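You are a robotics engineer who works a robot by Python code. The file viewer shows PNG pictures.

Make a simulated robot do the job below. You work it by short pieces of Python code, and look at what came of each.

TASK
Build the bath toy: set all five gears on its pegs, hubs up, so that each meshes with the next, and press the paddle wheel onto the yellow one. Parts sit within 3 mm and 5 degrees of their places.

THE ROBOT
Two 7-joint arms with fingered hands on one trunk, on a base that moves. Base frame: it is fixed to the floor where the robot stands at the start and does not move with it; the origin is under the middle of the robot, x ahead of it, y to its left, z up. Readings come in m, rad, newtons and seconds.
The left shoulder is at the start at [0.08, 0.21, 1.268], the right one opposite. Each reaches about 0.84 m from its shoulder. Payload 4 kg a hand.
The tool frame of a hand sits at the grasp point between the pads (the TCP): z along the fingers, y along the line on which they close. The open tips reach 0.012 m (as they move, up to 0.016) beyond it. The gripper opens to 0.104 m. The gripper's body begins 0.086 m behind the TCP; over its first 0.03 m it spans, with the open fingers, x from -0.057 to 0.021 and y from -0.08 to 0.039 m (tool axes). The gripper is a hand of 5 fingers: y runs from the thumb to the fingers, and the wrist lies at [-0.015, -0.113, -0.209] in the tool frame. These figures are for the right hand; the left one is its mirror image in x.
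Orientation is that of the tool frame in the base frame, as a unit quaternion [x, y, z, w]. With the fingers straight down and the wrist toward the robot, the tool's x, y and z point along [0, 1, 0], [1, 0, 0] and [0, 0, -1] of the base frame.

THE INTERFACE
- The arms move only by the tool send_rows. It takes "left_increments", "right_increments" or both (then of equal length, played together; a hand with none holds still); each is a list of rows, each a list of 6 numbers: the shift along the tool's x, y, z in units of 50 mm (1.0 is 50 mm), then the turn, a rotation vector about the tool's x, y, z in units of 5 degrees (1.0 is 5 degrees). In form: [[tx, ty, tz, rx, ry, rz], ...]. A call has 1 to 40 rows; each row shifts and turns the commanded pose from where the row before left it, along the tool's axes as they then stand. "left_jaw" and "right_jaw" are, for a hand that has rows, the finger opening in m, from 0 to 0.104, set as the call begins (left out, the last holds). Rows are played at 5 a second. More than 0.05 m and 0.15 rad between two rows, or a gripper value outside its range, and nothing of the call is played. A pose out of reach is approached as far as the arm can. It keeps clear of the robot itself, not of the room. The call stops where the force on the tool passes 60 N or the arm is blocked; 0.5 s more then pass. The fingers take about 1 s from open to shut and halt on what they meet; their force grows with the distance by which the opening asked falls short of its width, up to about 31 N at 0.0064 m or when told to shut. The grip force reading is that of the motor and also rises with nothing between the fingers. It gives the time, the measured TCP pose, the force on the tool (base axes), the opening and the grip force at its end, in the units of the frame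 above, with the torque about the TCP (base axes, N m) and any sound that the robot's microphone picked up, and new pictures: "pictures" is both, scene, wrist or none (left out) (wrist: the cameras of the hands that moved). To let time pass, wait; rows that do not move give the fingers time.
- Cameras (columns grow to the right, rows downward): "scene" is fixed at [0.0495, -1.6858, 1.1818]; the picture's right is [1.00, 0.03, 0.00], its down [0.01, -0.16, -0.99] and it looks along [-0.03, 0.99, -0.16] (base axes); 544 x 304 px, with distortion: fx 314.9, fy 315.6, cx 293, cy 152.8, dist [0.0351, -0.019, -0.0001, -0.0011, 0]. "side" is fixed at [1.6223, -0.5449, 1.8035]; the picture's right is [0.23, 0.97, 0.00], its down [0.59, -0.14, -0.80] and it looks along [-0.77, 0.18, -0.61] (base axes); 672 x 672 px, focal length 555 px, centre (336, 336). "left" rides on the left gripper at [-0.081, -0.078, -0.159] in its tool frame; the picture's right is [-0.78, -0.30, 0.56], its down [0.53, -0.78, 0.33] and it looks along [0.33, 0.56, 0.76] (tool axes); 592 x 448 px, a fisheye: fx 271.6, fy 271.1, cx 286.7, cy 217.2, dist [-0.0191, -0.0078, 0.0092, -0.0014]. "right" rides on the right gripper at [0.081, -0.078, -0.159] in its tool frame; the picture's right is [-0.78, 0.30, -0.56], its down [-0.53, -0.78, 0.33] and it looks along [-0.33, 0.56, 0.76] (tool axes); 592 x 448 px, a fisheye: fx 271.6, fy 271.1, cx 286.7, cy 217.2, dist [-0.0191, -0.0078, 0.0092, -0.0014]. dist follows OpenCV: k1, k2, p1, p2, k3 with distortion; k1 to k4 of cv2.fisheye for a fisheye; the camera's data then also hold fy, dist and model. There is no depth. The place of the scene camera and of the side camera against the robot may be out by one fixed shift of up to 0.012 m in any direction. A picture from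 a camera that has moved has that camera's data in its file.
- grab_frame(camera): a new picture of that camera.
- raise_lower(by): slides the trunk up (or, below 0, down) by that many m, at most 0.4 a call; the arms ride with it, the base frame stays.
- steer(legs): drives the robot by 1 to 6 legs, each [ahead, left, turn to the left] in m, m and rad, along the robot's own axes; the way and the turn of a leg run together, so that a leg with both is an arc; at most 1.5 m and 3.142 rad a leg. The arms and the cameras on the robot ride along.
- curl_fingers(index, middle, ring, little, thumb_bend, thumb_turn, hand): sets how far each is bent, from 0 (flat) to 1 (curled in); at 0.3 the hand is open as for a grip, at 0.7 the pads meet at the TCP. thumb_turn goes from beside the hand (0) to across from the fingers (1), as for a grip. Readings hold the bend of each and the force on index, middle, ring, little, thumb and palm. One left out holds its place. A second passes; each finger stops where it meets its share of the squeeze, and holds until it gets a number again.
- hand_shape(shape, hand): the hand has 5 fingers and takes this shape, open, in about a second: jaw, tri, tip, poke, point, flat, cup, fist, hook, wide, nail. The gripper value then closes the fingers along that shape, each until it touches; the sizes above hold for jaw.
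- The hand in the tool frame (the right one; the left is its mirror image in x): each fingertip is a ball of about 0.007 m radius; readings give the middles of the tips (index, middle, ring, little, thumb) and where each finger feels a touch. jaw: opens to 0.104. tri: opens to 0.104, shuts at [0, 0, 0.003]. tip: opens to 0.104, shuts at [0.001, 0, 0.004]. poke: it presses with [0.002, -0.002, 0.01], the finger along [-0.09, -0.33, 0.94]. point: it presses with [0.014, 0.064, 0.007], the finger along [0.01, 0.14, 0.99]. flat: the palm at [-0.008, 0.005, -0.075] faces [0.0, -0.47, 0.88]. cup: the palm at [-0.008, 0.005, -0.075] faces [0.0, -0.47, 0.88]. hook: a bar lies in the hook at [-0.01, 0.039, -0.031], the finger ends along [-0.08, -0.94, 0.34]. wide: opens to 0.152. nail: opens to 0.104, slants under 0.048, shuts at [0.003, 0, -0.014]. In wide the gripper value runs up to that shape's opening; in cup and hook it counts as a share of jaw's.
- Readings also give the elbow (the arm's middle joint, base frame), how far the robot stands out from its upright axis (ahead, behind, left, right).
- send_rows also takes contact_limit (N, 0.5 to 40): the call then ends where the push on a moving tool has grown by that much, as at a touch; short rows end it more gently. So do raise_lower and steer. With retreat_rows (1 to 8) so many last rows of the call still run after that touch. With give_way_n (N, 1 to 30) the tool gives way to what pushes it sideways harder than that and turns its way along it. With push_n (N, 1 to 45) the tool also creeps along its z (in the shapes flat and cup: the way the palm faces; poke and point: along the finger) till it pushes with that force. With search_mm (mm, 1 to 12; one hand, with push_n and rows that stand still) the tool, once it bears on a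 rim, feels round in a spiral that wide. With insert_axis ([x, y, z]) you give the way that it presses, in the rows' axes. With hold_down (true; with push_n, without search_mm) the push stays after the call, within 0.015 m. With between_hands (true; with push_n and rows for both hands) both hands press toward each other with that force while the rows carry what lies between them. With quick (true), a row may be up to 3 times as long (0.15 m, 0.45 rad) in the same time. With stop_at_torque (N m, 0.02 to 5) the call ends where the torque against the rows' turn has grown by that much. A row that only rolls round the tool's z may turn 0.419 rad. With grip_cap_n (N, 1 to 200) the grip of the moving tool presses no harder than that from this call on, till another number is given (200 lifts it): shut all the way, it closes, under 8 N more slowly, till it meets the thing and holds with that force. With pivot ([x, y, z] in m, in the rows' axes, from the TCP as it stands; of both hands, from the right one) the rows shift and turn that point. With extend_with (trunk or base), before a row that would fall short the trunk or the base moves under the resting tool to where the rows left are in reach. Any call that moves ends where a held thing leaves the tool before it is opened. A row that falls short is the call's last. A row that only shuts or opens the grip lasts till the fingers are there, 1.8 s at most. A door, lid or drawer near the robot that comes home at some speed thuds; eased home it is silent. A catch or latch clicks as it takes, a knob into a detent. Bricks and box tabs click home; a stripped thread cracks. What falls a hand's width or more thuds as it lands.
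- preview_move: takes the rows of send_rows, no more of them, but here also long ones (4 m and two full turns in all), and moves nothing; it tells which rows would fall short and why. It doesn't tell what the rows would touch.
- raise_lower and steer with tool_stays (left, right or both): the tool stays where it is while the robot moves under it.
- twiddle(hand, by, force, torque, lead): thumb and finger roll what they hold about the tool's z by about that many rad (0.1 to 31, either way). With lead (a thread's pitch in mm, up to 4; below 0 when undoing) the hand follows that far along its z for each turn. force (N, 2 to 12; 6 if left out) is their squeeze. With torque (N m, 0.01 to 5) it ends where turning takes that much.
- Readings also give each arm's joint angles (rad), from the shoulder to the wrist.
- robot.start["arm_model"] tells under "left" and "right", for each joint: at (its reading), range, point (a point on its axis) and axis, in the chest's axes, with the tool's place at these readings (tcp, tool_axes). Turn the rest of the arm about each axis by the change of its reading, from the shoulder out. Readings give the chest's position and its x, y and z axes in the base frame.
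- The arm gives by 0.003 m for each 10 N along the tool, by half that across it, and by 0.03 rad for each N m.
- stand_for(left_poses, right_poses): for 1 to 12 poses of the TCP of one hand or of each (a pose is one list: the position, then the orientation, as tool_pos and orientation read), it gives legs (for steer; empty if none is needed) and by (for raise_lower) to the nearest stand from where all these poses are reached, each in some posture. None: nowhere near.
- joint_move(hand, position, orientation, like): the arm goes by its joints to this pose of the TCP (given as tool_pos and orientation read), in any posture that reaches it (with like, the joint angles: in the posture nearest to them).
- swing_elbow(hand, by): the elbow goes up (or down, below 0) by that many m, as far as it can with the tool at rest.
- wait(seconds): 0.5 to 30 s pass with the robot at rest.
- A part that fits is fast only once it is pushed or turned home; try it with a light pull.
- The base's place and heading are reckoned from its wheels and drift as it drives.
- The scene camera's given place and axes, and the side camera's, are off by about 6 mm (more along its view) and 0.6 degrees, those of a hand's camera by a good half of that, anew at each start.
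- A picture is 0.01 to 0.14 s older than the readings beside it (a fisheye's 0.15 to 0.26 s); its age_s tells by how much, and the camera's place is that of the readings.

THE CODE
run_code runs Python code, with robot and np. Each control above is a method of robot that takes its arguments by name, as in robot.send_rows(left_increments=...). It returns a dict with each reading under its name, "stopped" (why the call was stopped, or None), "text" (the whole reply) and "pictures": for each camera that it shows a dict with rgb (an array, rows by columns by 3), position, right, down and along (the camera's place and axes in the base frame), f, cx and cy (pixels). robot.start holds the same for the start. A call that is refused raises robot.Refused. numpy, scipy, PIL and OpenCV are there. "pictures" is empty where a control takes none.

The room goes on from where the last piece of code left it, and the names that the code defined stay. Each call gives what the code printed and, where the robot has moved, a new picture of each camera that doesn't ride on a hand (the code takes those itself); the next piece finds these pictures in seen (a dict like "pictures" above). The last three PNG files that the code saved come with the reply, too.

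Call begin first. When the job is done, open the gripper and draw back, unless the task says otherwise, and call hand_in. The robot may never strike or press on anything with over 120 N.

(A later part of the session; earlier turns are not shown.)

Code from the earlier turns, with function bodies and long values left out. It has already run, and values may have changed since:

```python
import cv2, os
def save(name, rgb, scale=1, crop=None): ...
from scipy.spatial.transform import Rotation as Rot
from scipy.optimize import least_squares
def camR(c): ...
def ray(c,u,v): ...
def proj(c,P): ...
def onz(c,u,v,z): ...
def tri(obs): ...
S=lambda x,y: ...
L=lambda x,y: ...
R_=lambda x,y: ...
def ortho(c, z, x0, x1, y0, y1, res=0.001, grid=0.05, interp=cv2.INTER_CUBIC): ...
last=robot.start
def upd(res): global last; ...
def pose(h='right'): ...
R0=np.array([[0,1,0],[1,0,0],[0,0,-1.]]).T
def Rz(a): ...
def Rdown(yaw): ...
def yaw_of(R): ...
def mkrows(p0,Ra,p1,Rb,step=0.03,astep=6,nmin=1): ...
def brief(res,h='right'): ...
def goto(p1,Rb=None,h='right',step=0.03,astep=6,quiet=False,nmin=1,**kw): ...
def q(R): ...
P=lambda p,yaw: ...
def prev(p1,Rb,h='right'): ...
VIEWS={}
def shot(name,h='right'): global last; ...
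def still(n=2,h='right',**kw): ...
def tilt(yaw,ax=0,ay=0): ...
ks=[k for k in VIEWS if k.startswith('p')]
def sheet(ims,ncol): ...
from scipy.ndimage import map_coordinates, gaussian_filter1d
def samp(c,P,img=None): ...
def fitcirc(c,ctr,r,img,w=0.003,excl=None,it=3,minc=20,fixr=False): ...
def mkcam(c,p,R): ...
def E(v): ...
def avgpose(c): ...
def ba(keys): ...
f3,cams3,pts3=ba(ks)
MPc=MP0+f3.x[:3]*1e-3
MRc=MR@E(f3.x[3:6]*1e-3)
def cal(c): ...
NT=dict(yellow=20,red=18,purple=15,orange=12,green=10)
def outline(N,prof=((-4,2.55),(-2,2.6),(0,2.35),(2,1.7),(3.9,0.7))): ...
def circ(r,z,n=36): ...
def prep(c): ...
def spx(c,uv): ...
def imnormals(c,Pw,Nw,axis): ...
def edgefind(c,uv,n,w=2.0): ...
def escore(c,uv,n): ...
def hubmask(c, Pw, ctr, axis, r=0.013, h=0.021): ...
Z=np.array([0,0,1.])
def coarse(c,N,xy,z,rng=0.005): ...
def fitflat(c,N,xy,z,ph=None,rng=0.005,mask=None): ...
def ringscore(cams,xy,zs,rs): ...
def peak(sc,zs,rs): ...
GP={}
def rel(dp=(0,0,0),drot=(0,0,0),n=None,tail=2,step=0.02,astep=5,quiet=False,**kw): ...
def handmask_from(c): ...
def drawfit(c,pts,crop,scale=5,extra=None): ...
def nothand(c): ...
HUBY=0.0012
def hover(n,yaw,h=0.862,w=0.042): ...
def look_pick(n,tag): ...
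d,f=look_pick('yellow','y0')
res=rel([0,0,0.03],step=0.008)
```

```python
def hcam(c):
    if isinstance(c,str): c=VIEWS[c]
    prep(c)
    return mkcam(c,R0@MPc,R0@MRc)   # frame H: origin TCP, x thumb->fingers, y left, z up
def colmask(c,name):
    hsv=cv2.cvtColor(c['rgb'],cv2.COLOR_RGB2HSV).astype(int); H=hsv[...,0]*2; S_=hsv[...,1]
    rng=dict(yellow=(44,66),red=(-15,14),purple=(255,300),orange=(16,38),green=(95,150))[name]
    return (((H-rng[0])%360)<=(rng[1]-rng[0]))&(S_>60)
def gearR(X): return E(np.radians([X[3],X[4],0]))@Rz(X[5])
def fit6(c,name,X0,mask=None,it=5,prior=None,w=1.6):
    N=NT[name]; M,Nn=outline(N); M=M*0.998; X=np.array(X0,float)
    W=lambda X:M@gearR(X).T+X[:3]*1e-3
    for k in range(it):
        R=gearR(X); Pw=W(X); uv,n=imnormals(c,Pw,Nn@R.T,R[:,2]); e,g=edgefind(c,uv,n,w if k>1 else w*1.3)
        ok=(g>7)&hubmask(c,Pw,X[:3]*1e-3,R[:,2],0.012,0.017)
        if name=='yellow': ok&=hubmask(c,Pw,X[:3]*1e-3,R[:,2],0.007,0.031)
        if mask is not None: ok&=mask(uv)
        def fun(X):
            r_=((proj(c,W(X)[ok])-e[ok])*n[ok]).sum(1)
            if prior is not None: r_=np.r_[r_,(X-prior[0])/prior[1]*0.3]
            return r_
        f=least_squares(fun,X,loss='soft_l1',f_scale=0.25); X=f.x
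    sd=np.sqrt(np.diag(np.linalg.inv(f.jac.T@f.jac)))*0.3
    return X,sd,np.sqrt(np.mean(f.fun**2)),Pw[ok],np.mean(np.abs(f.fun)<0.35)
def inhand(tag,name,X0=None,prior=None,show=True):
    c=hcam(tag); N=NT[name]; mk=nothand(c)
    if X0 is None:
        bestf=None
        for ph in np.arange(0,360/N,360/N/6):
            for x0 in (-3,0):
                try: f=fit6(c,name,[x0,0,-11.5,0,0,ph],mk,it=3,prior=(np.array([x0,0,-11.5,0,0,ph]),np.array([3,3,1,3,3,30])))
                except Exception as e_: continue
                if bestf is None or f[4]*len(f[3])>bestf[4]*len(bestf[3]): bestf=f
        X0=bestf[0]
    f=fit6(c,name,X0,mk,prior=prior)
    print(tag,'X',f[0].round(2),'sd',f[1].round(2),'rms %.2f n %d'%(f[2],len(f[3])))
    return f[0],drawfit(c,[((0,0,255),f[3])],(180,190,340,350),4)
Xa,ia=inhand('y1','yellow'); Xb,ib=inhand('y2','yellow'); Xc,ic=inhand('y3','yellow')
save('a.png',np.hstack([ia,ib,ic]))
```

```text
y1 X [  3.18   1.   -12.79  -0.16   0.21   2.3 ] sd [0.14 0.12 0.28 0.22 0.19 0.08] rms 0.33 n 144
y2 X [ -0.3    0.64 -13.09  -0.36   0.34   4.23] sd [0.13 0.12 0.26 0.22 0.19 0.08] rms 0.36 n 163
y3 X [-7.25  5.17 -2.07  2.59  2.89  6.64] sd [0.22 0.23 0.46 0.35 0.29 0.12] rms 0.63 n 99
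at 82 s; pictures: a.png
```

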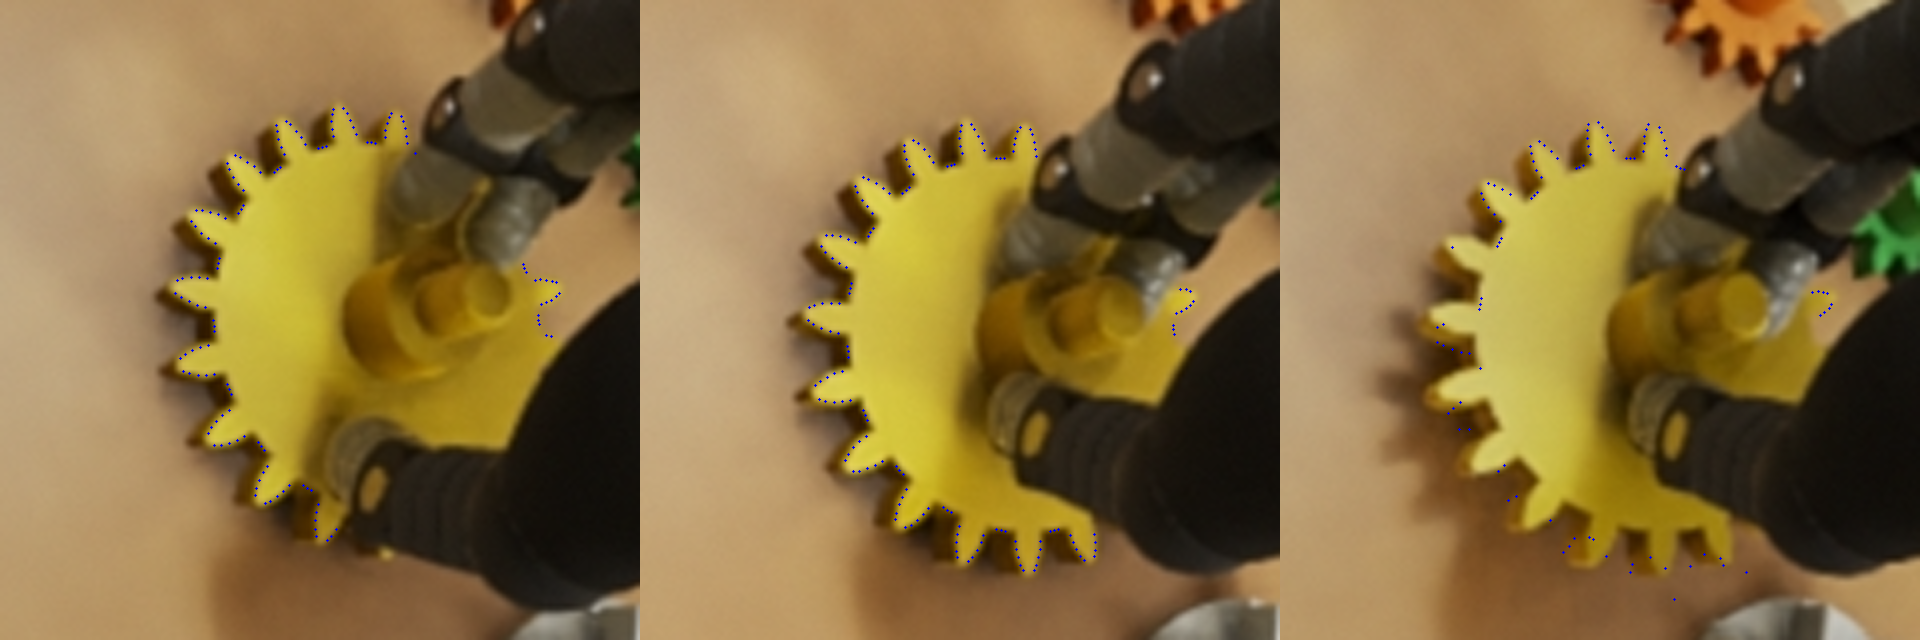

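```python
import time
from scipy.optimize import differential_evolution
def gsearch(c,name,bounds,mask,seed=0):
    N=NT[name]; M,Nn=outline(N); M=M[::2] if N>12 else M; Nn=Nn[::2] if N>12 else Nn
    im=cv2.GaussianBlur(c['rgb'].astype(np.float32),(0,0),0.6)
    gx=cv2.Sobel(im,cv2.CV_32F,1,0)/8; gy=cv2.Sobel(im,cv2.CV_32F,0,1)/8
    def sc(Xs):
        Xs=Xs.T; R=(Rot.from_rotvec(np.radians(np.c_[Xs[:,3:5],0*Xs[:,0]]))*Rot.from_euler('z',Xs[:,5:6],degrees=True)).as_matrix()
        Pw=np.einsum('kij,nj->kni',R,M)+Xs[:,None,:3]*1e-3; T=np.einsum('kij,nj->kni',R,np.cross(Z,Nn))
        uv=proj(c,Pw.reshape(-1,3)); t=proj(c,(Pw+T*1e-4).reshape(-1,3))-uv; t/=np.linalg.norm(t,axis=1)[:,None]
        sh=Pw.shape[:2]; u=uv[:,0].reshape(sh).astype(np.float32); v=uv[:,1].reshape(sh).astype(np.float32); t=t.reshape(sh+(2,))
        a=cv2.remap(gx,u,v,cv2.INTER_LINEAR); b=cv2.remap(gy,u,v,cv2.INTER_LINEAR)
        gn=np.linalg.norm(a*t[...,1:2]-b*t[...,0:1],axis=-1); gt=np.linalg.norm(a*t[...,0:1]+b*t[...,1:2],axis=-1)
        return -((np.sqrt(gn)-0.6*np.sqrt(gt))*mask(uv).reshape(sh)).mean(1)
    f=differential_evolution(sc,bounds,vectorized=True,updating='deferred',popsize=25,maxiter=120,tol=1e-3,seed=seed,polish=False)
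    return f.x
def inhand(tag,name,X0=None,prior=None,tl=8):
    c=hcam(tag); N=NT[name]; mk=nothand(c)
    if X0 is None: X0=gsearch(c,name,[(-7,5),(-4,4),(-16,-9),(-tl,tl),(-tl,tl),(-2,360/N+2)],mk)
    f=fit6(c,name,X0,mk,prior=prior,w=1.3)
    print(tag,'X',f[0].round(2),'sd',f[1].round(2),'rms %.2f n %d'%(f[2],len(f[3])))
    return f[0],drawfit(c,[((0,0,255),f[3])],(180,190,340,350),4)
t0=time.time(); Xc,ic=inhand('y3','yellow'); print(time.time()-t0)
save('a.png',ic)
```

```text
y3 X [ -0.86   1.85 -13.73  -4.26   1.25   3.6 ] sd [0.12 0.11 0.24 0.23 0.2  0.09] rms 0.37 n 166
1.7615838050842285
at 82 s; pictures: a.png
```

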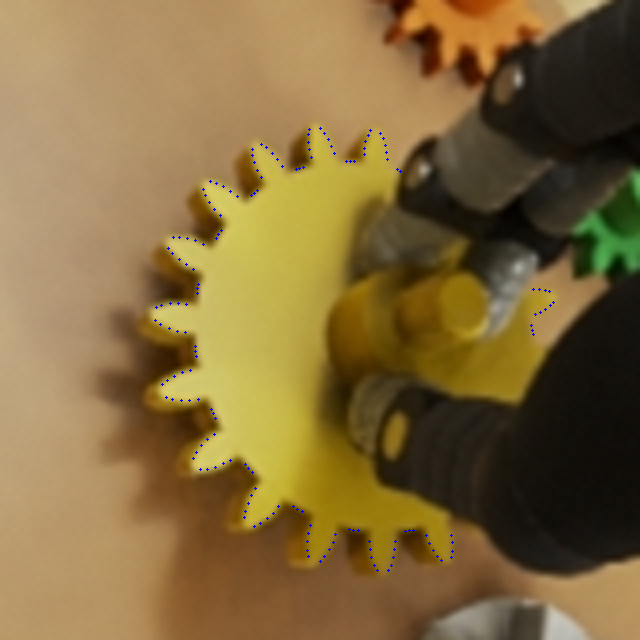

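```python
ZB=pts3[5,2]; PEG=pts3[:5].copy(); DOT=pts3[5:].copy()
x0,x1,y0,y1,res_=0.72,1.04,-0.58,-0.21,0.0004
st=[]
for k in ks:
    c=cams3[k]; im=ortho(c,ZB,x0,x1,y0,y1,res_,grid=0).astype(np.float32)
    bad=(im.max(2)<110); bad=cv2.dilate(bad.astype(np.uint8),np.ones((25,25),np.uint8))>0
    im[bad]=np.nan; st.append(im)
med=np.nan_to_num(np.nanmedian(np.array(st),0)).astype(np.float32)
g=cv2.GaussianBlur(med[...,0]+med[...,1],(0,0),2.5)
gi,gj=np.gradient(g); mag=np.hypot(gi,gj)
ed=cv2.Canny((gj*100).astype(np.int16),(gi*100).astype(np.int16),150,260,L2gradient=True)>0
blue=((med[...,2]-med[...,0])>-5)&(med[...,2]>120); blue=cv2.erode(cv2.morphologyEx(blue.astype(np.uint8),cv2.MORPH_CLOSE,np.ones((61,61),np.uint8)),np.ones((17,17),np.uint8))>0
I,J=np.nonzero(ed&blue)
n=np.stack([gi[I,J],gj[I,J]],1); n/=np.linalg.norm(n,axis=1)[:,None]
ts=np.arange(-2,2.01,0.1); prof=map_coordinates(mag,[I[:,None]+ts*n[:,:1],J[:,None]+ts*n[:,1:]],order=3); t=ts[prof.argmax(1)]
WX=np.c_[x1-(I+t*n[:,0])*res_,y1-(J+t*n[:,1])*res_,np.full(len(I),ZB)]; WN=np.c_[-n,np.zeros(len(I))]
far=np.min(np.linalg.norm(WX[:,None,:2]-pts3[None,:,:2],axis=2),1)>0.014
WX,WN=WX[far][::6],WN[far][::6]
vis=med.astype(np.uint8).copy()
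for p in WX: cv2.circle(vis,(int((y1-p[1])/res_),int((x1-p[0])/res_)),1,(255,0,0),-1)
save('a.png',vis); print(len(WX))
```

```text
code22:9: RuntimeWarning: All-NaN slice encountered
  med=np.nan_to_num(np.nanmedian(np.array(st),0)).astype(np.float32)
486
at 82 s; pictures: a.png
```

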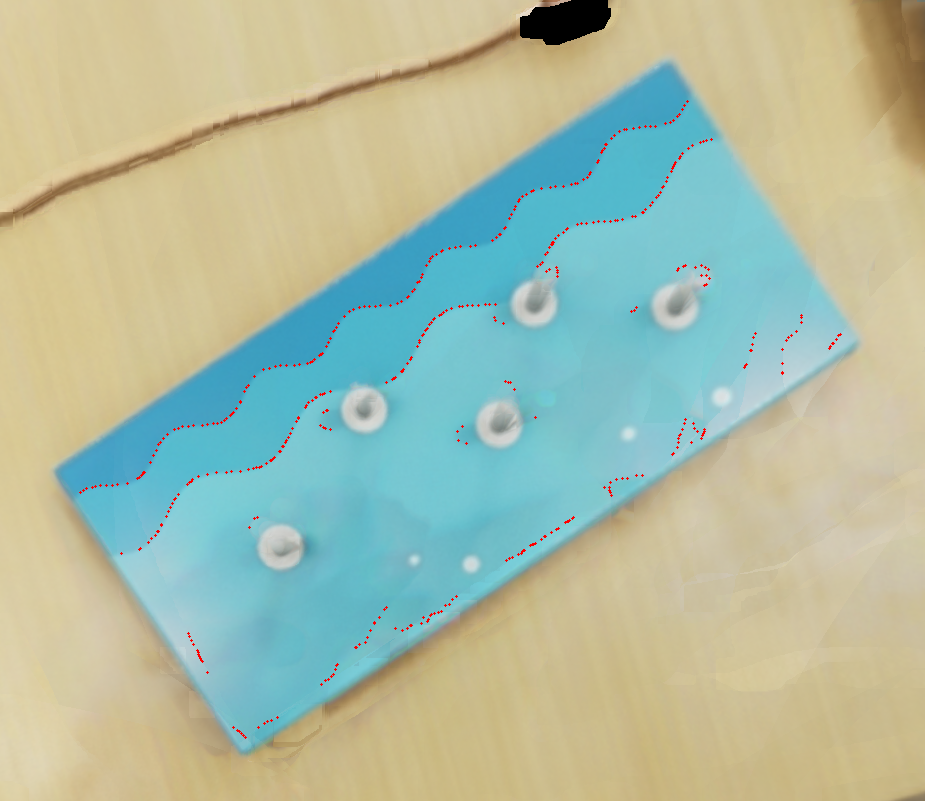

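```python
cr=np.array([[1.04-r_*0.0004,-0.21-c_*0.0004,ZB] for c_,r_ in [(54,470),(670,58),(860,342),(243,753)]])
el=(cr[1]-cr[0])/np.linalg.norm(cr[1]-cr[0]); ew=np.cross(el,Z); ew*=np.sign(ew@(cr[3]-cr[0]))
keep=((WX-cr[0])@ew<0.046)&(np.min(np.linalg.norm(WX[:,None,:2]-PEG[None,:,:2],axis=2),1)>0.02)
WX2,WN2=WX[keep],WN[keep]
EX=[];EN=[]
for i in range(4):
    a,b=cr[i],cr[(i+1)%4]; t=(b-a)/np.linalg.norm(b-a); nn=np.cross(t,Z); nn*=np.sign(nn@(a-cr.mean(0)))
    ss=np.linspace(0.06,0.94,int(np.linalg.norm(b-a)/0.005)); Pw=a+(b-a)*ss[:,None]; A=[];B=[]
    for k in ks:
        c=cams3[k]
        if (c['position']-a)@nn>-0.01: continue
        uv,n=imnormals(c,Pw,np.tile(nn,(len(Pw),1)),Z); e,g=edgefind(c,uv,n,2.0); ok=(g>12)&nothand(c)(uv)&(np.hypot(uv[:,0]-287,uv[:,1]-217)<270)
        for s_,u in zip(ss[ok],e[ok]): A.append([1,s_]); B.append((onz(c,*u,ZB)-a)@nn)
    f=least_squares(lambda x:(np.array(A)@x-np.array(B)*1e3),[0,0],loss='soft_l1',f_scale=0.2); print(i,len(A),f.x,np.median(np.abs(f.fun)))
    EX.append(Pw+nn*(f.x[0]+f.x[1]*ss[:,None])*1e-3); EN.append(np.tile(nn,(len(Pw),1)))
EX=np.vstack(EX); EN=np.vstack(EN)
CX=np.vstack([circ(0.0092,0,24)[0]+p for p in PEG]+[circ(r_,0,10)[0]+p for p,r_ in zip(DOT,[.0019,.0032,.0026,.0038])]); CN=np.vstack([circ(1,0,24)[1]]*5+[circ(1,0,10)[1]]*4)
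BX=np.vstack([WX2,EX,CX]); BN=np.vstack([WN2,EN,CN]); BT=np.r_[np.zeros(len(WX2)),np.ones(len(EX)),2*np.ones(len(CX))]
PLACED={}
ORDER=['yellow','orange','purple','green','red']
ZG=PEG[0,2]+0.0105   # top face of a seated gear (first guess)
def boardvis(c,held=None):
    ok=np.ones(len(BX),bool)
    ok&=~((BT==1)&(((c['position']-BX)*BN).sum(1)>-0.005))
    for p in PEG: ok&=hubmask(c,BX,p,Z,0.0058,0.024)
    for nme in PLACED:
        p=PEG[ORDER.index(nme)]; ok&=hubmask(c,BX,p,Z,0.002*NT[nme]+0.007,0.011)&hubmask(c,BX,p,Z,0.013,0.042)
    if held is not None:
        ctr,ax,rad=held; ok&=hubmask(c,BX,ctr-ax*0.010,ax,rad+0.003,0.012)&hubmask(c,BX,ctr,ax,0.014,0.03)
    return ok
def locate(tag,held=None,verbose=True):
    """returns tool pose in the board's frame; held=(X,radius)"""
    v=VIEWS[tag]; prep(v); p0,Rr=avgpose(v); mk=nothand(v)
    def T(x): return p0+x[:3]*1e-3, E(x[3:]*1e-3)@Rr
    def C(x):
        p,R=T(x); return mkcam(v,p+R@MPc,R@MRc)
    x=np.zeros(6)
    for it,w in enumerate([3.5,2.5,1.5,1.2]):
        c=C(x); hd=None
        if held is not None:
            p,R=T(x); RH=R@R0.T; hd=(p+RH@held[0][:3]*1e-3,RH@gearR(held[0])[:,2],held[1])
        uv,n=imnormals(c,BX,BN,Z)
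        ok=boardvis(c,hd)&mk(uv)&(np.hypot(uv[:,0]-287,uv[:,1]-217)<275)&(uv[:,1]>4)&(uv[:,1]<443)
        e,g=edgefind(c,uv[ok],n[ok],w); o2=g>5; Pw=BX[ok][o2]; e=e[o2]; n=n[ok][o2]
        f=least_squares(lambda x:np.r_[((proj(C(x),Pw)-e)*n).sum(1),0.35*x/[1,1,1,2,2,2.5]],x,loss='soft_l1',f_scale=0.2); x=f.x
    if verbose: print(tag,'loc corr',x.round(2),'n',len(Pw),'med %.2f'%np.median(np.abs(f.fun)))
    return T(x),C(x),Pw
for k in ['p2','p3','p9']:
    (p,R),c,_=locate(k); print((c['position']-cams3[k]['position'])*1e3)
rel([0,0,0.05],quiet=True,tail=0)
goto([0.78,-0.05,0.92],Rdown(25),quiet=True)
goto([*PEG[0,:2],0.92],Rdown(0),quiet=True)
goto([*PEG[0,:2],0.880],Rdown(0),step=0.015); still(2)
shot('y4'); X,im=inhand('y4','yellow')
(p,R),c,Pw=locate('y4',(X,0.044))
save('a.png',im); save('b.png',drawfit(c,[((255,0,0),Pw)],(60,60,420,448),3))
```

```text
0 580 [0.4154 0.0772] 0.3492008716306255
1 187 [-0.6348  1.0845] 0.34694563781023613
2 253 [-1.7087  3.1529] 0.49599696617909483
3 137 [-0.8492  1.3609] 0.3902296975847517
p2 loc corr [ 0.25  0.1  -0.36 -2.19 -2.07 -0.1 ] n 538 med 0.20
[-0.2325  0.5072 -0.6744]
p3 loc corr [-0.21  0.08 -0.63  2.67 -2.15 -0.7 ] n 431 med 0.20
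[-0.3619 -0.5847 -0.2644]
p9 loc corr [ 0.06  0.39  0.11 -0.52 -2.15 -3.71] n 398 med 0.20
[-0.3802  0.3112 -0.5078]
right t=90.4 p [ 0.82   -0.3216  0.8797] yaw 0.2 z [ 0.001 -0.001 -1.   ] F [-0.8, -0.8, -0.7] w 0.011 ff 11.0 stop None
y4 X [ -0.38   2.03 -14.36  -3.84   2.06   3.04] sd [0.11 0.12 0.24 0.2  0.2  0.09] rms 0.37 n 161
y4 loc corr [ 0.66  0.46  2.75 -0.12 20.04  3.7 ] n 103 med 0.20
at 91 s; pictures: scene, side, a.png, b.png
```

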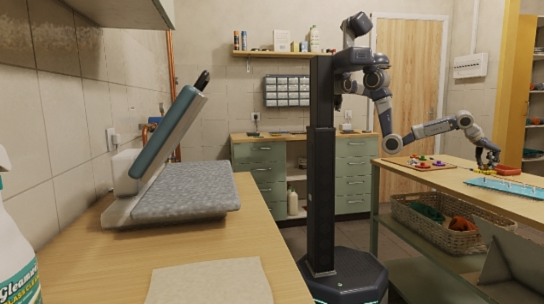

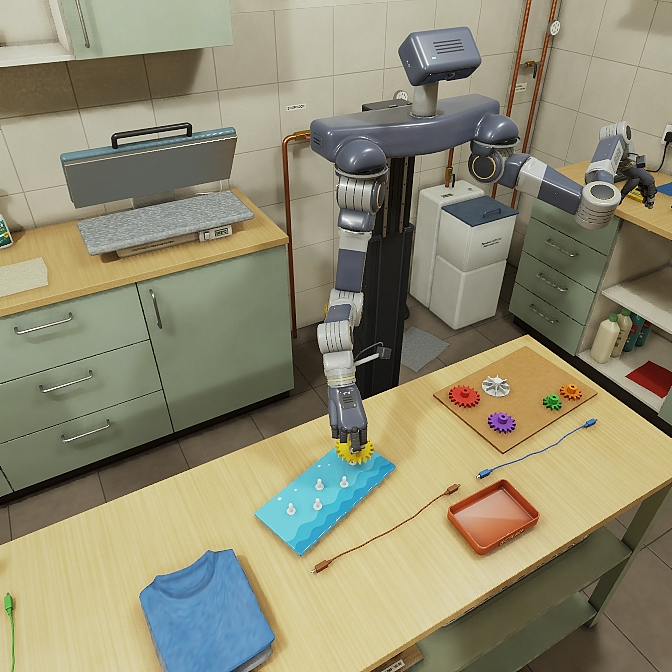

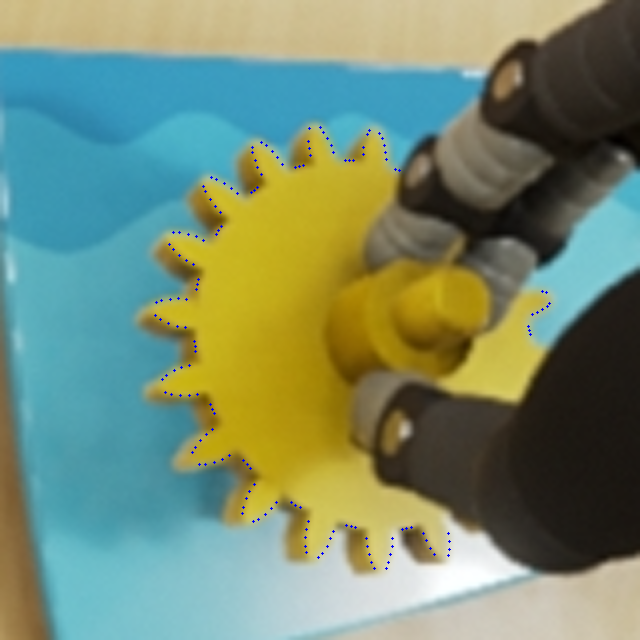

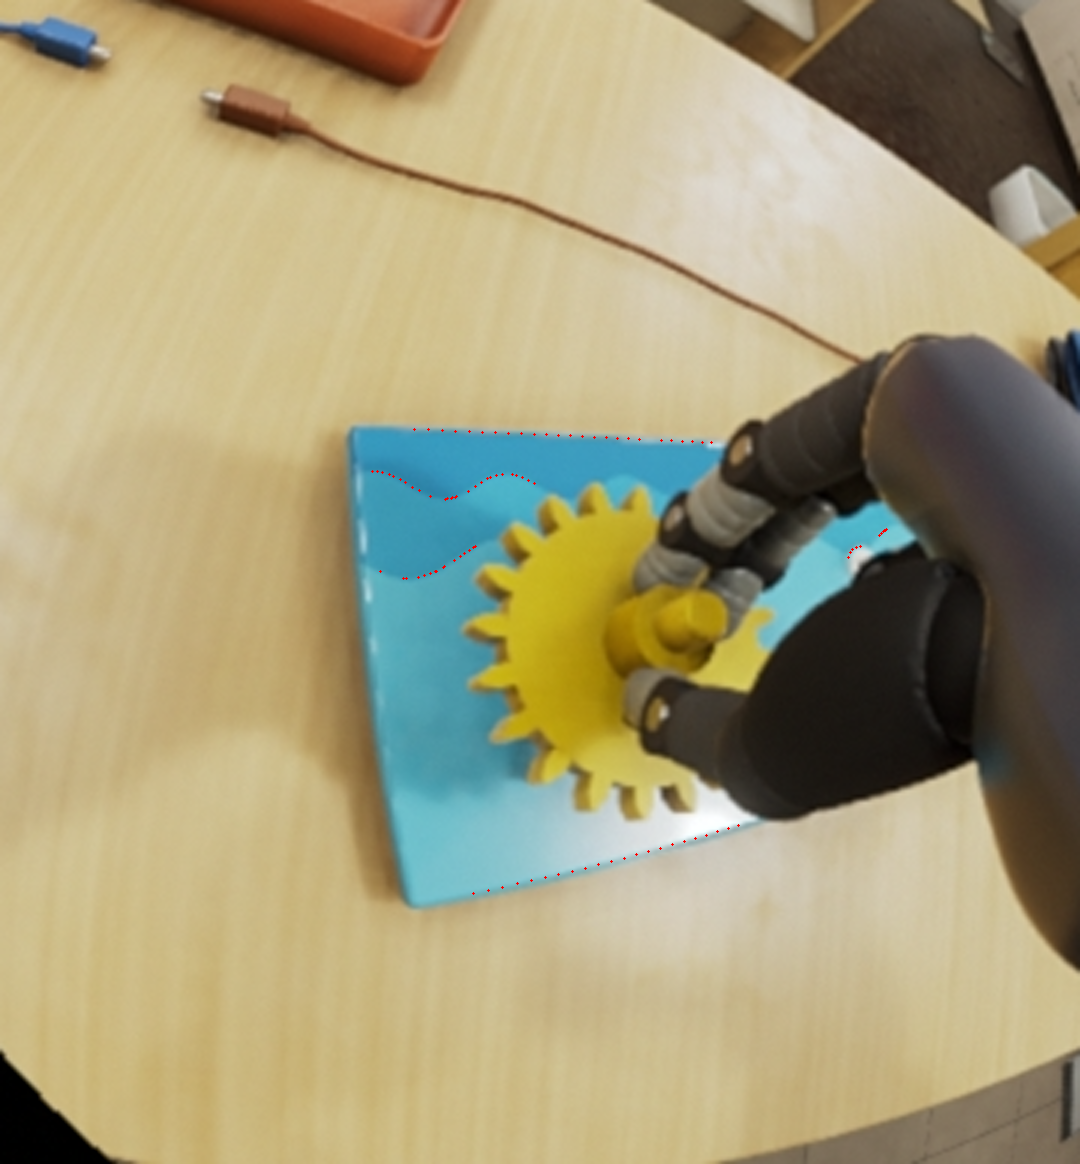

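```python
BX=np.vstack([WX2,CX]); BN=np.vstack([WN2,CN]); BT=np.r_[np.zeros(len(WX2)),2*np.ones(len(CX))]
def locate(tag,held=None,verbose=True):
    v=VIEWS[tag]; prep(v); p0,Rr=avgpose(v); mk=nothand(v)
    def T(x): return p0+x[:3]*1e-3, E(x[3:]*1e-3)@Rr
    def C(x):
        p,R=T(x); return mkcam(v,p+R@MPc,R@MRc)
    x=np.zeros(6)
    for it,w in enumerate([3.0,2.2,1.5,1.2]):
        c=C(x); hd=None
        if held is not None:
            p,R=T(x); RH=R@R0.T; hd=(p+RH@held[0][:3]*1e-3,RH@gearR(held[0])[:,2],held[1])
        uv,n=imnormals(c,BX,BN,Z)
        ok=boardvis(c,hd)&mk(uv)&(np.hypot(uv[:,0]-287,uv[:,1]-217)<275)&(uv[:,1]>4)&(uv[:,1]<443)
        e,g=edgefind(c,uv[ok],n[ok],w); o2=g>5; Pw=BX[ok][o2]; e=e[o2]; n=n[ok][o2]
        def fun(x):
            r_=((proj(C(x),Pw)-e)*n).sum(1); r_=r_/np.sqrt(np.sqrt(1+(r_/0.3)**2))
            return np.r_[r_/0.6,x/[.6,.6,.6,1,1,1.5]]
        f=least_squares(fun,x); x=f.x
    if verbose: print(tag,'loc corr',x.round(2),'n',len(Pw),'med %.2f'%np.median(np.abs(f.fun[:-6]*.6)))
    return T(x),C(x),Pw
for k in ['p2','p3','p9']:
    (p,R),c,_=locate(k); print((c['position']-cams3[k]['position'])*1e3)
TH=0.010
def state(tag,name,X0=None,prior=None):
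    X,im=inhand(tag,name,X0,prior)
    (p,R),c,Pw=locate(tag,(X,0.002*NT[name]+0.004))
    RH=R@R0.T; Rg=RH@gearR(X); top=p+RH@X[:3]*1e-3; ax=Rg[:,2]; bot=top-ax*TH
    peg=PEG[ORDER.index(name)]; ph=np.degrees(np.arctan2(Rg[1,0],Rg[0,0]))
    print('  tcp',p,'bottom-peg mm',((bot-peg)*1e3).round(2),'axis tilt deg',np.degrees(ax[:2]).round(2),'phase %.1f'%(ph%(360/NT[name])))
    return dict(X=X,im=im,p=p,R=R,c=c,top=top,bot=bot,ax=ax,ph=ph,peg=peg,Pw=Pw,name=name)
def correct(st,h,dyaw=0,level=True,**kw):
    """bring the gear's bottom to h over the collar, level, turned by dyaw"""
    rv=np.cross(st['ax'],Z) if level else np.zeros(3); D=Rz(dyaw)@E(rv)
    newp=st['peg']+[0,0,h]-D@(st['bot']-st['p'])
    return rel(newp-st['p'],np.degrees(Rot.from_matrix(D).as_rotvec()),step=0.008,astep=3,tail=3,**kw)
st=state('y4','yellow',X)
correct(st,0.028); shot('y5'); st=state('y5','yellow',st['X'])
save('a.png',st['im'])
```

```text
p2 loc corr [ 0.28 -0.08 -0.09 -0.11 -0.21  0.69] n 405 med 0.10
[ 0.0128 -0.051  -0.0949]
p3 loc corr [-0.13  0.27 -0.33  0.35  0.13 -0.83] n 361 med 0.18
[ 0.0775 -0.0238  0.1369]
p9 loc corr [ 0.26  0.22  0.24  0.28 -0.02 -1.81] n 336 med 0.18
[-0.0527 -0.1824 -0.0758]
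y4 X [ -0.38   2.03 -14.36  -3.85   2.05   3.04] sd [0.11 0.12 0.24 0.2  0.2  0.09] rms 0.37 n 161
y4 loc corr [ 0.42  0.13 -0.2   0.13  0.02  0.65] n 57 med 0.18
  tcp [ 0.8212 -0.3214  0.8786] bottom-peg mm [-0.87  2.2  37.29] axis tilt deg [2.01 3.92] phase 3.1
right t=92.0 p [ 0.8215 -0.3253  0.8702] yaw 0.0 z [ 0.04   0.071 -0.997] F [-0.6, 0.7, -0.5] w 0.011 ff 10.5 stop None
y5 X [ -0.6    2.2  -13.97  -3.73   2.3    3.09] sd [0.12 0.12 0.26 0.25 0.2  0.1 ] rms 0.38 n 162
y5 loc corr [-0.87 -0.02 -0.55 -0.02  0.21  0.23] n 45 med 0.18
  tcp [ 0.8208 -0.3248  0.8692] bottom-peg mm [-0.63  0.74 28.43] axis tilt deg [ 0.12 -0.31] phase 3.2
at 92 s; pictures: scene, side, a.png
```

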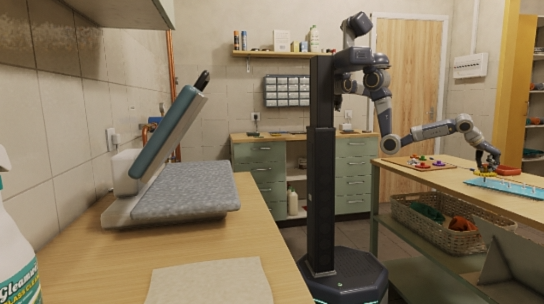

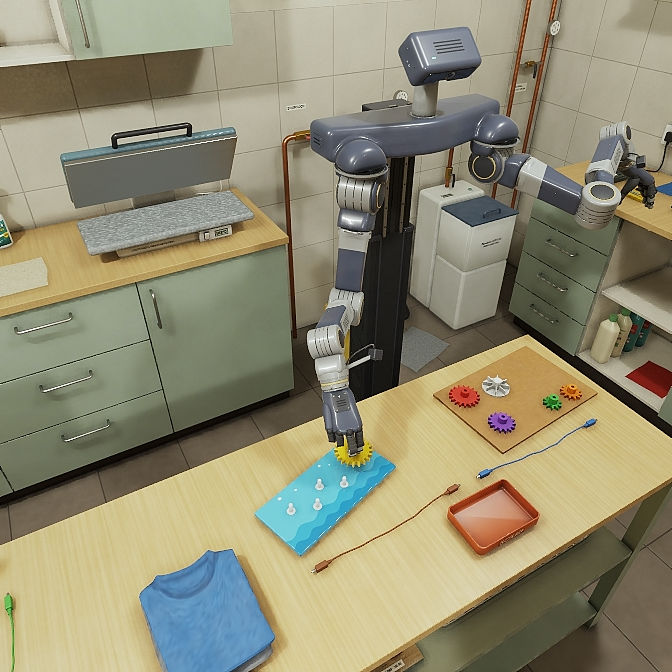

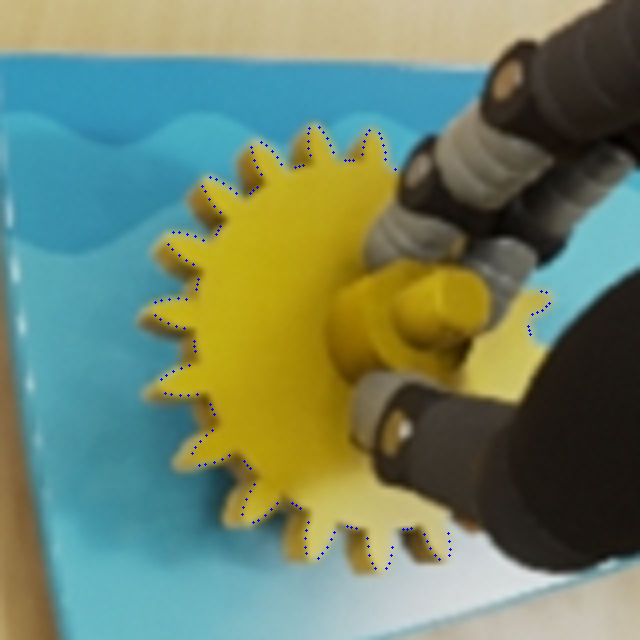

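```python
rel([0.0007,-0.0009,-0.002])
res=rel([0,0,-0.016],step=0.001,tail=0,contact_limit=3)
still(2); brief(last)
shot('y6'); st=state('y6','yellow',st['X']); save('a.png',st['im'])
```

```text
right t=92.7 p [ 0.8209 -0.3273  0.8681] yaw 0.0 z [ 0.037  0.071 -0.997] F [-0.6, -0.2, -0.1] w 0.011 ff 10.2 stop None
right t=96.5 p [ 0.8224 -0.3281  0.8531] yaw 0.0 z [ 0.037  0.071 -0.997] F [0.2, 0.2, -0.4] w 0.0117 ff 12.0 stop None
right t=96.9 p [ 0.8224 -0.3279  0.8533] yaw 0.0 z [ 0.037  0.071 -0.997] F [-0.1, -0.1, -1.5] w 0.0121 ff 11.8 stop None
y6 X [ -0.31   2.98 -13.53  -3.86   2.21   5.09] sd [0.12 0.12 0.26 0.24 0.21 0.1 ] rms 0.38 n 150
y6 loc corr [-0.43  0.43 -0.35  0.04  0.1   0.18] n 53 med 0.11
  tcp [ 0.8218 -0.3268  0.8533] bottom-peg mm [ 0.66 -0.58 13.09] axis tilt deg [ 0.07 -0.19] phase 5.2
at 97 s; pictures: scene, side, a.png
```

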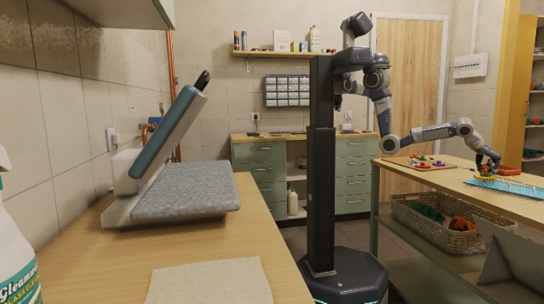

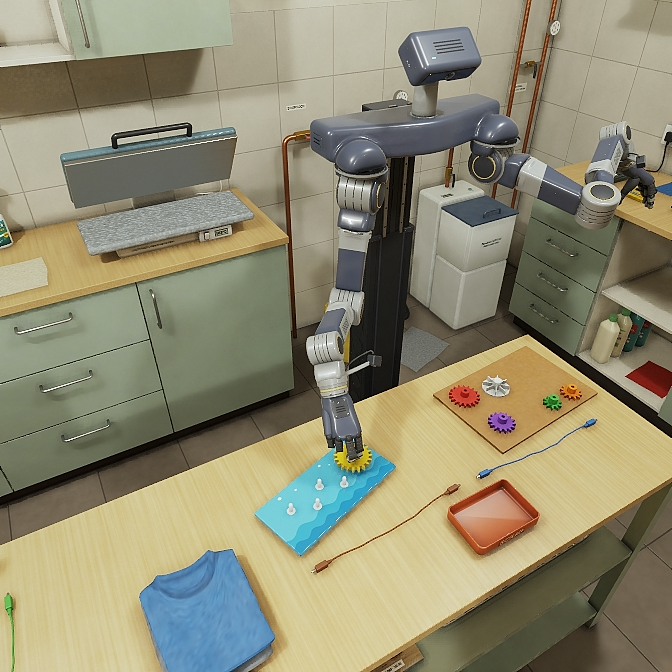

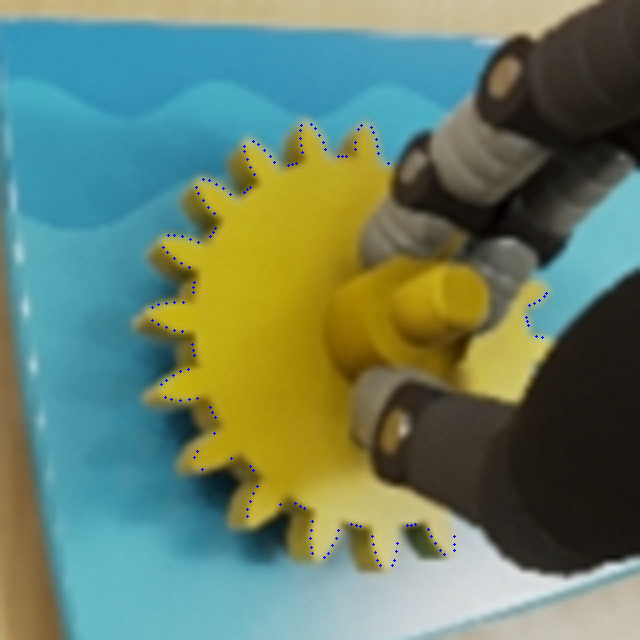

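```python
res=rel([-0.0003,0.0005,-0.018],step=0.001,tail=0,contact_limit=4)
still(2); brief(last)
shot('y7'); st=state('y7','yellow'); save('a.png',st['im'])
```

```text
right t=101.4 p [ 0.8213 -0.3249  0.8384] yaw 0.2 z [ 0.038  0.072 -0.997] F [0.9, -0.2, 0.7] w 0.0112 ff 14.9 stop stopped in row 19 (right hand): the force on the tool changed by as much as was asked; the commanded pose now lies on the row's line, as far along as the tool got
right t=101.8 p [ 0.8214 -0.3249  0.8384] yaw 0.0 z [ 0.038  0.072 -0.997] F [0.2, -0.9, 0.9] w 0.0112 ff 15.1 stop None
y7 X [ -0.35   2.9  -12.62  -4.51   2.58  -1.54] sd [0.18 0.15 0.41 0.34 0.27 0.13] rms 0.40 n 144
y7 loc corr [-0.51 -0.34 -0.14 -0.04  0.02  0.21] n 64 med 0.11
  tcp [ 0.8211 -0.3262  0.8386] bottom-peg mm [-0.17 -0.18 -0.74] axis tilt deg [0.4  0.49] phase 16.6
at 102 s; pictures: scene, side, a.png
```

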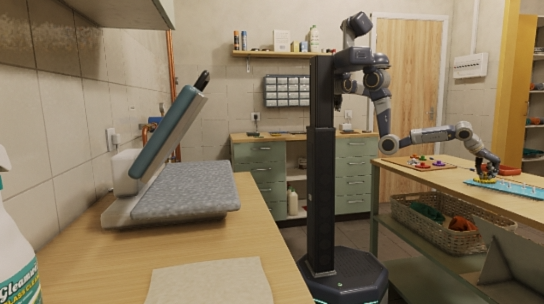

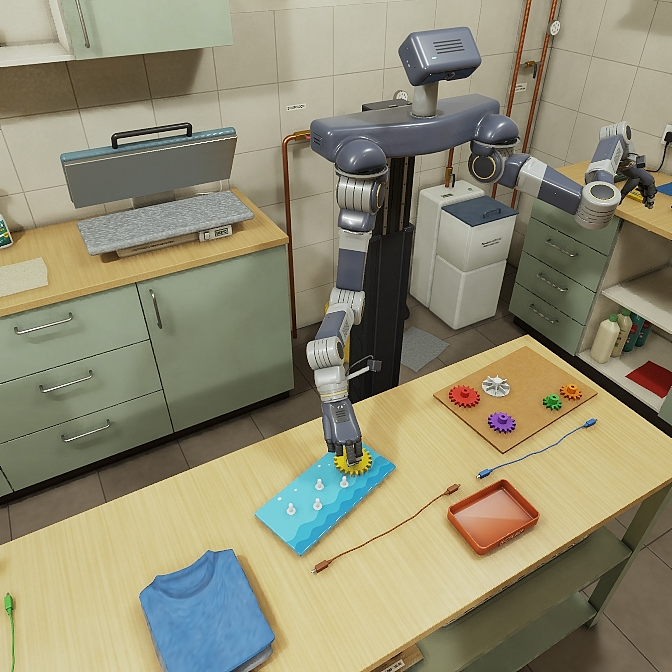

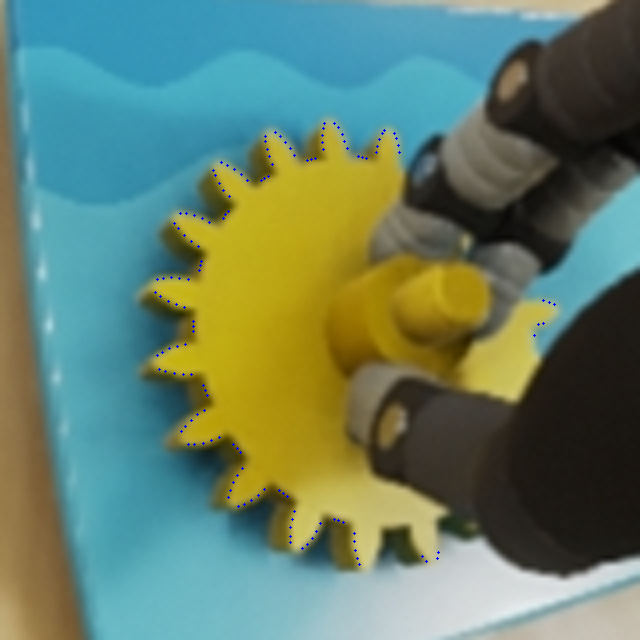

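```python
def release(w=0.036,up=0.05):
    still(6,right_jaw=w); brief(last)
    rel([0,0,up],step=0.01,quiet=True,tail=0)
def fitplaced(c,name,mask=None,z=None):
    peg=PEG[ORDER.index(name)]; N=NT[name]; z=z or ZG
    X0=gsearch(c,name,[(peg[0]*1e3-1.5,peg[0]*1e3+1.5),(peg[1]*1e3-1.5,peg[1]*1e3+1.5),(z*1e3-2,z*1e3+2),(-.5,.5),(-.5,.5),(-2,360/N+2)],mask)
    f=fit6(c,name,X0,mask,w=1.3)
    print(name,'off mm',(f[0][:3]-np.r_[peg[:2],ZG]*1e3).round(2),'tilt',f[0][3:5].round(2),'phase %.1f'%(f[0][5]%(360/N)),'rms %.2f n %d'%(f[2],len(f[3])))
    return f
release(); PLACED['yellow']=None
goto([0.85,-0.42,0.90],Rdown(5)); still(3); shot('v1')
(p,R),c,Pw=locate('v1'); f=fitplaced(c,'yellow',nothand(c))
save('a.png',drawfit(c,[((255,0,0),Pw),((0,0,255),f[3])],(40,120,360,400),4))
```

```text
right t=104.0 p [ 0.8212 -0.3248  0.8382] yaw 0.0 z [ 0.037  0.068 -0.997] F [-0.5, -0.8, 0.6] w 0.0391 ff 0.0 stop None
right t=106.8 p [ 0.8504 -0.4198  0.8991] yaw 4.6 z [-0.003  0.003 -1.   ] F [0.2, 0.1, 0.4] w 0.0377 ff 0.1 stop None
v1 loc corr [ 0.34 -0.32 -0.21 -0.12 -0.1   0.59] n 244 med 0.10
yellow off mm [-0.14  0.32 -2.05] tilt [-0.11 -0.63] phase 16.6 rms 0.31 n 250
at 108 s; pictures: scene, side, a.png
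```

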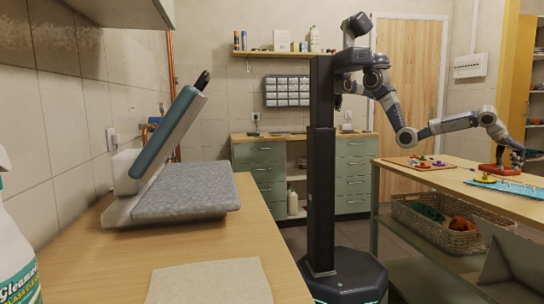

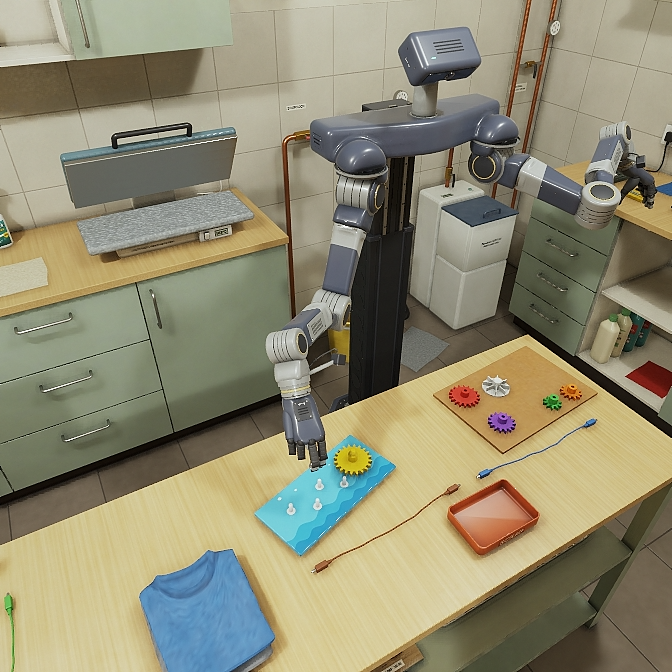

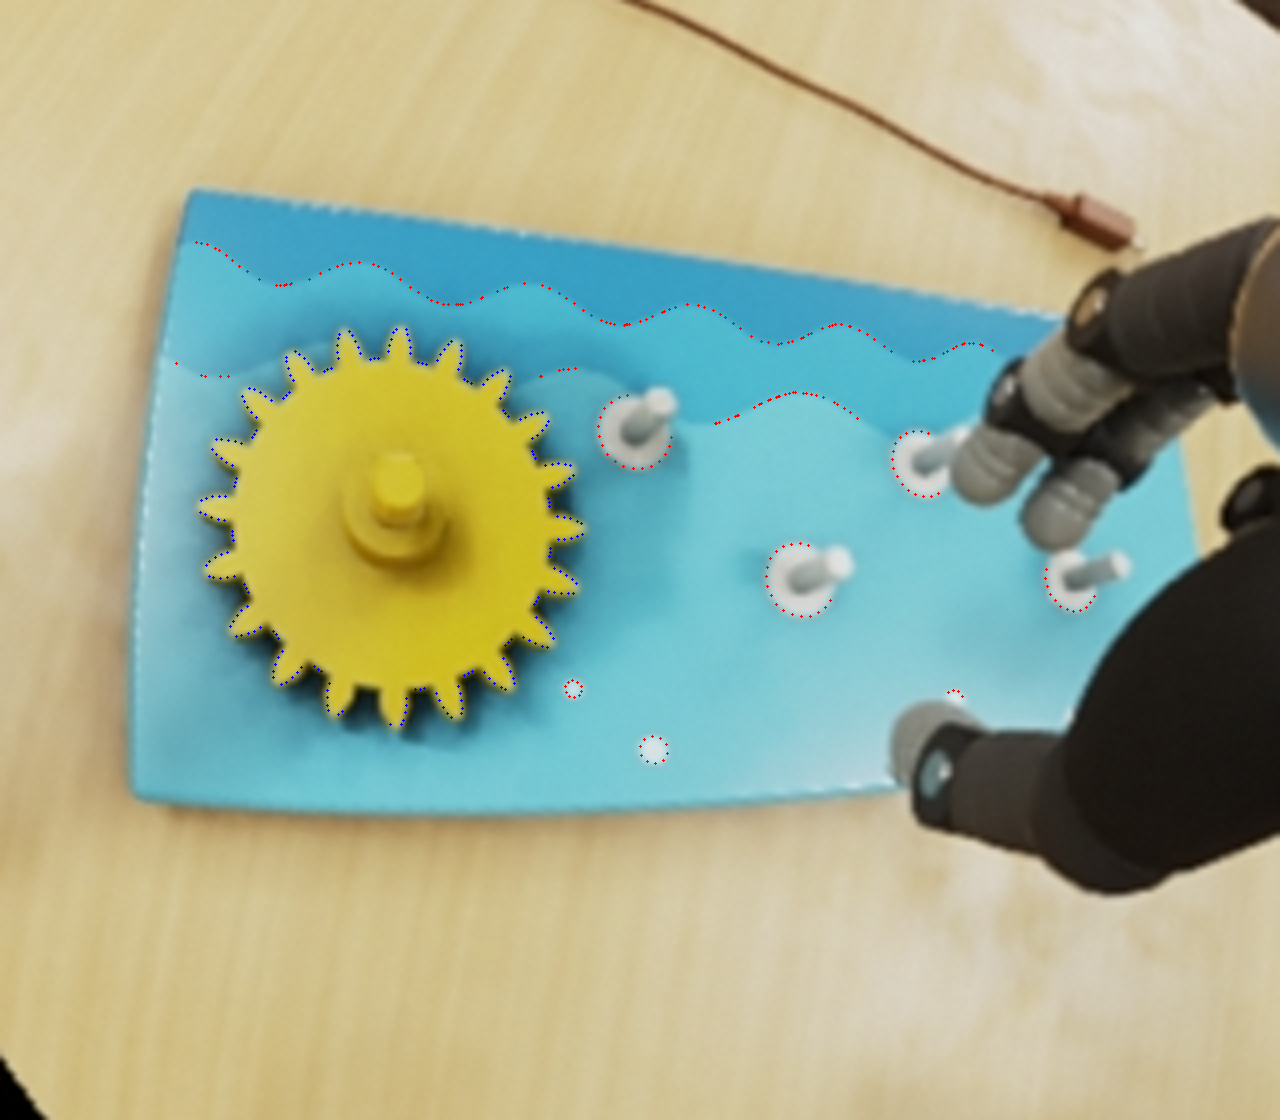

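```python
ZG=0.8258; TH=0.0085; PLACED['yellow']=16.6
def to_gears():
    p,R=pose(); goto([p[0],p[1],0.93],quiet=True); goto([0.76,-0.05,0.93],Rdown(25),step=0.04,quiet=True)
def pick(n,yaw):
    hover(n,yaw,h=0.855,w=0.040)
    d,f=look_pick(n,n+'0')
    assert np.linalg.norm(d[:2])<0.004
    rel([d[0],d[1],d[2]+0.018],step=0.008,right_jaw=0.036,quiet=True)
    d,f=look_pick(n,n+'1')
    assert np.linalg.norm(d[:2])<0.003
    rel([d[0],d[1],d[2]+0.0125],step=0.002,contact_limit=4)
    res=still(8,right_jaw=0.0,grip_cap_n=15); brief(res); print(res['right_fingertips'],res['right_finger forces'])
    shot(n+'2')
    res=rel([0,0,0.035],step=0.008); print(res['right_fingertips'],res['right_finger forces'])
    shot(n+'3')
    Xa,ia=inhand(n+'2',n,tl=2); Xb,ib=inhand(n+'3',n)
    save('a.png',np.hstack([ia,ib])); return Xa,Xb
to_gears(); Xa,X=pick('orange',50)
```

```text
orange fit [0.7308 0.2861 0.8198] [22.105  0.977  0.434  0.686] offset mm [  1.3169  -3.6566 -31.9424] tool z [-0.0033 -0.005  -1.    ] yaw 50.13891077701459
orange fit [0.7307 0.2855 0.8198] [22.009  0.977  0.438  0.564] offset mm [ -0.4661   0.7446 -18.7248] tool z [-0.0037 -0.0049 -1.    ] yaw 50.152364836597975
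right t=118.5 p [0.7299 0.2847 0.8338] yaw 50.0 z [-0.001 -0.004 -1.   ] F [-0.6, -0.1, -0.3] w 0.0351 ff 0.0 stop None
right t=121.0 p [0.7298 0.2846 0.8337] yaw 50.0 z [-0.003 -0.003 -1.   ] F [-0.3, -0.8, 0.5] w 0.0131 ff 14.9 stop None
[[0.0089, 0.0113, 0.004], [-0.0086, 0.0132, 0.0044], [-0.0239, -0.0055, -0.0639], [-0.0368, -0.0064, -0.0702], [0.0001, -0.0151, 0.003]] [6.9, 6.7, 0.0, 0.0, 13.1, 0.0]
right t=122.5 p [0.7298 0.2831 0.8685] yaw 50.0 z [-0.003 -0.003 -1.   ] F [-0.4, -0.2, 1.1] w 0.0131 ff 15.2 stop None
[[0.0089, 0.0113, 0.004], [-0.0086, 0.0132, 0.0044], [-0.0244, -0.0049, -0.0652], [-0.0368, -0.0064, -0.0702], [0.0001, -0.0151, 0.003]] [6.8, 6.8, 0.1, 0.0, 13.1, 0.1]
orange2 X [  1.32  -2.33 -16.51  -0.54   0.49  31.58] sd [0.35 0.36 0.77 0.58 0.53 0.22] rms 0.43 n 73
orange3 X [  1.43  -2.39 -17.27   1.03   1.77   1.86] sd [0.39 0.39 0.84 0.6  0.56 0.22] rms 0.40 n 66
at 123 s; pictures: scene, side, a.png
```

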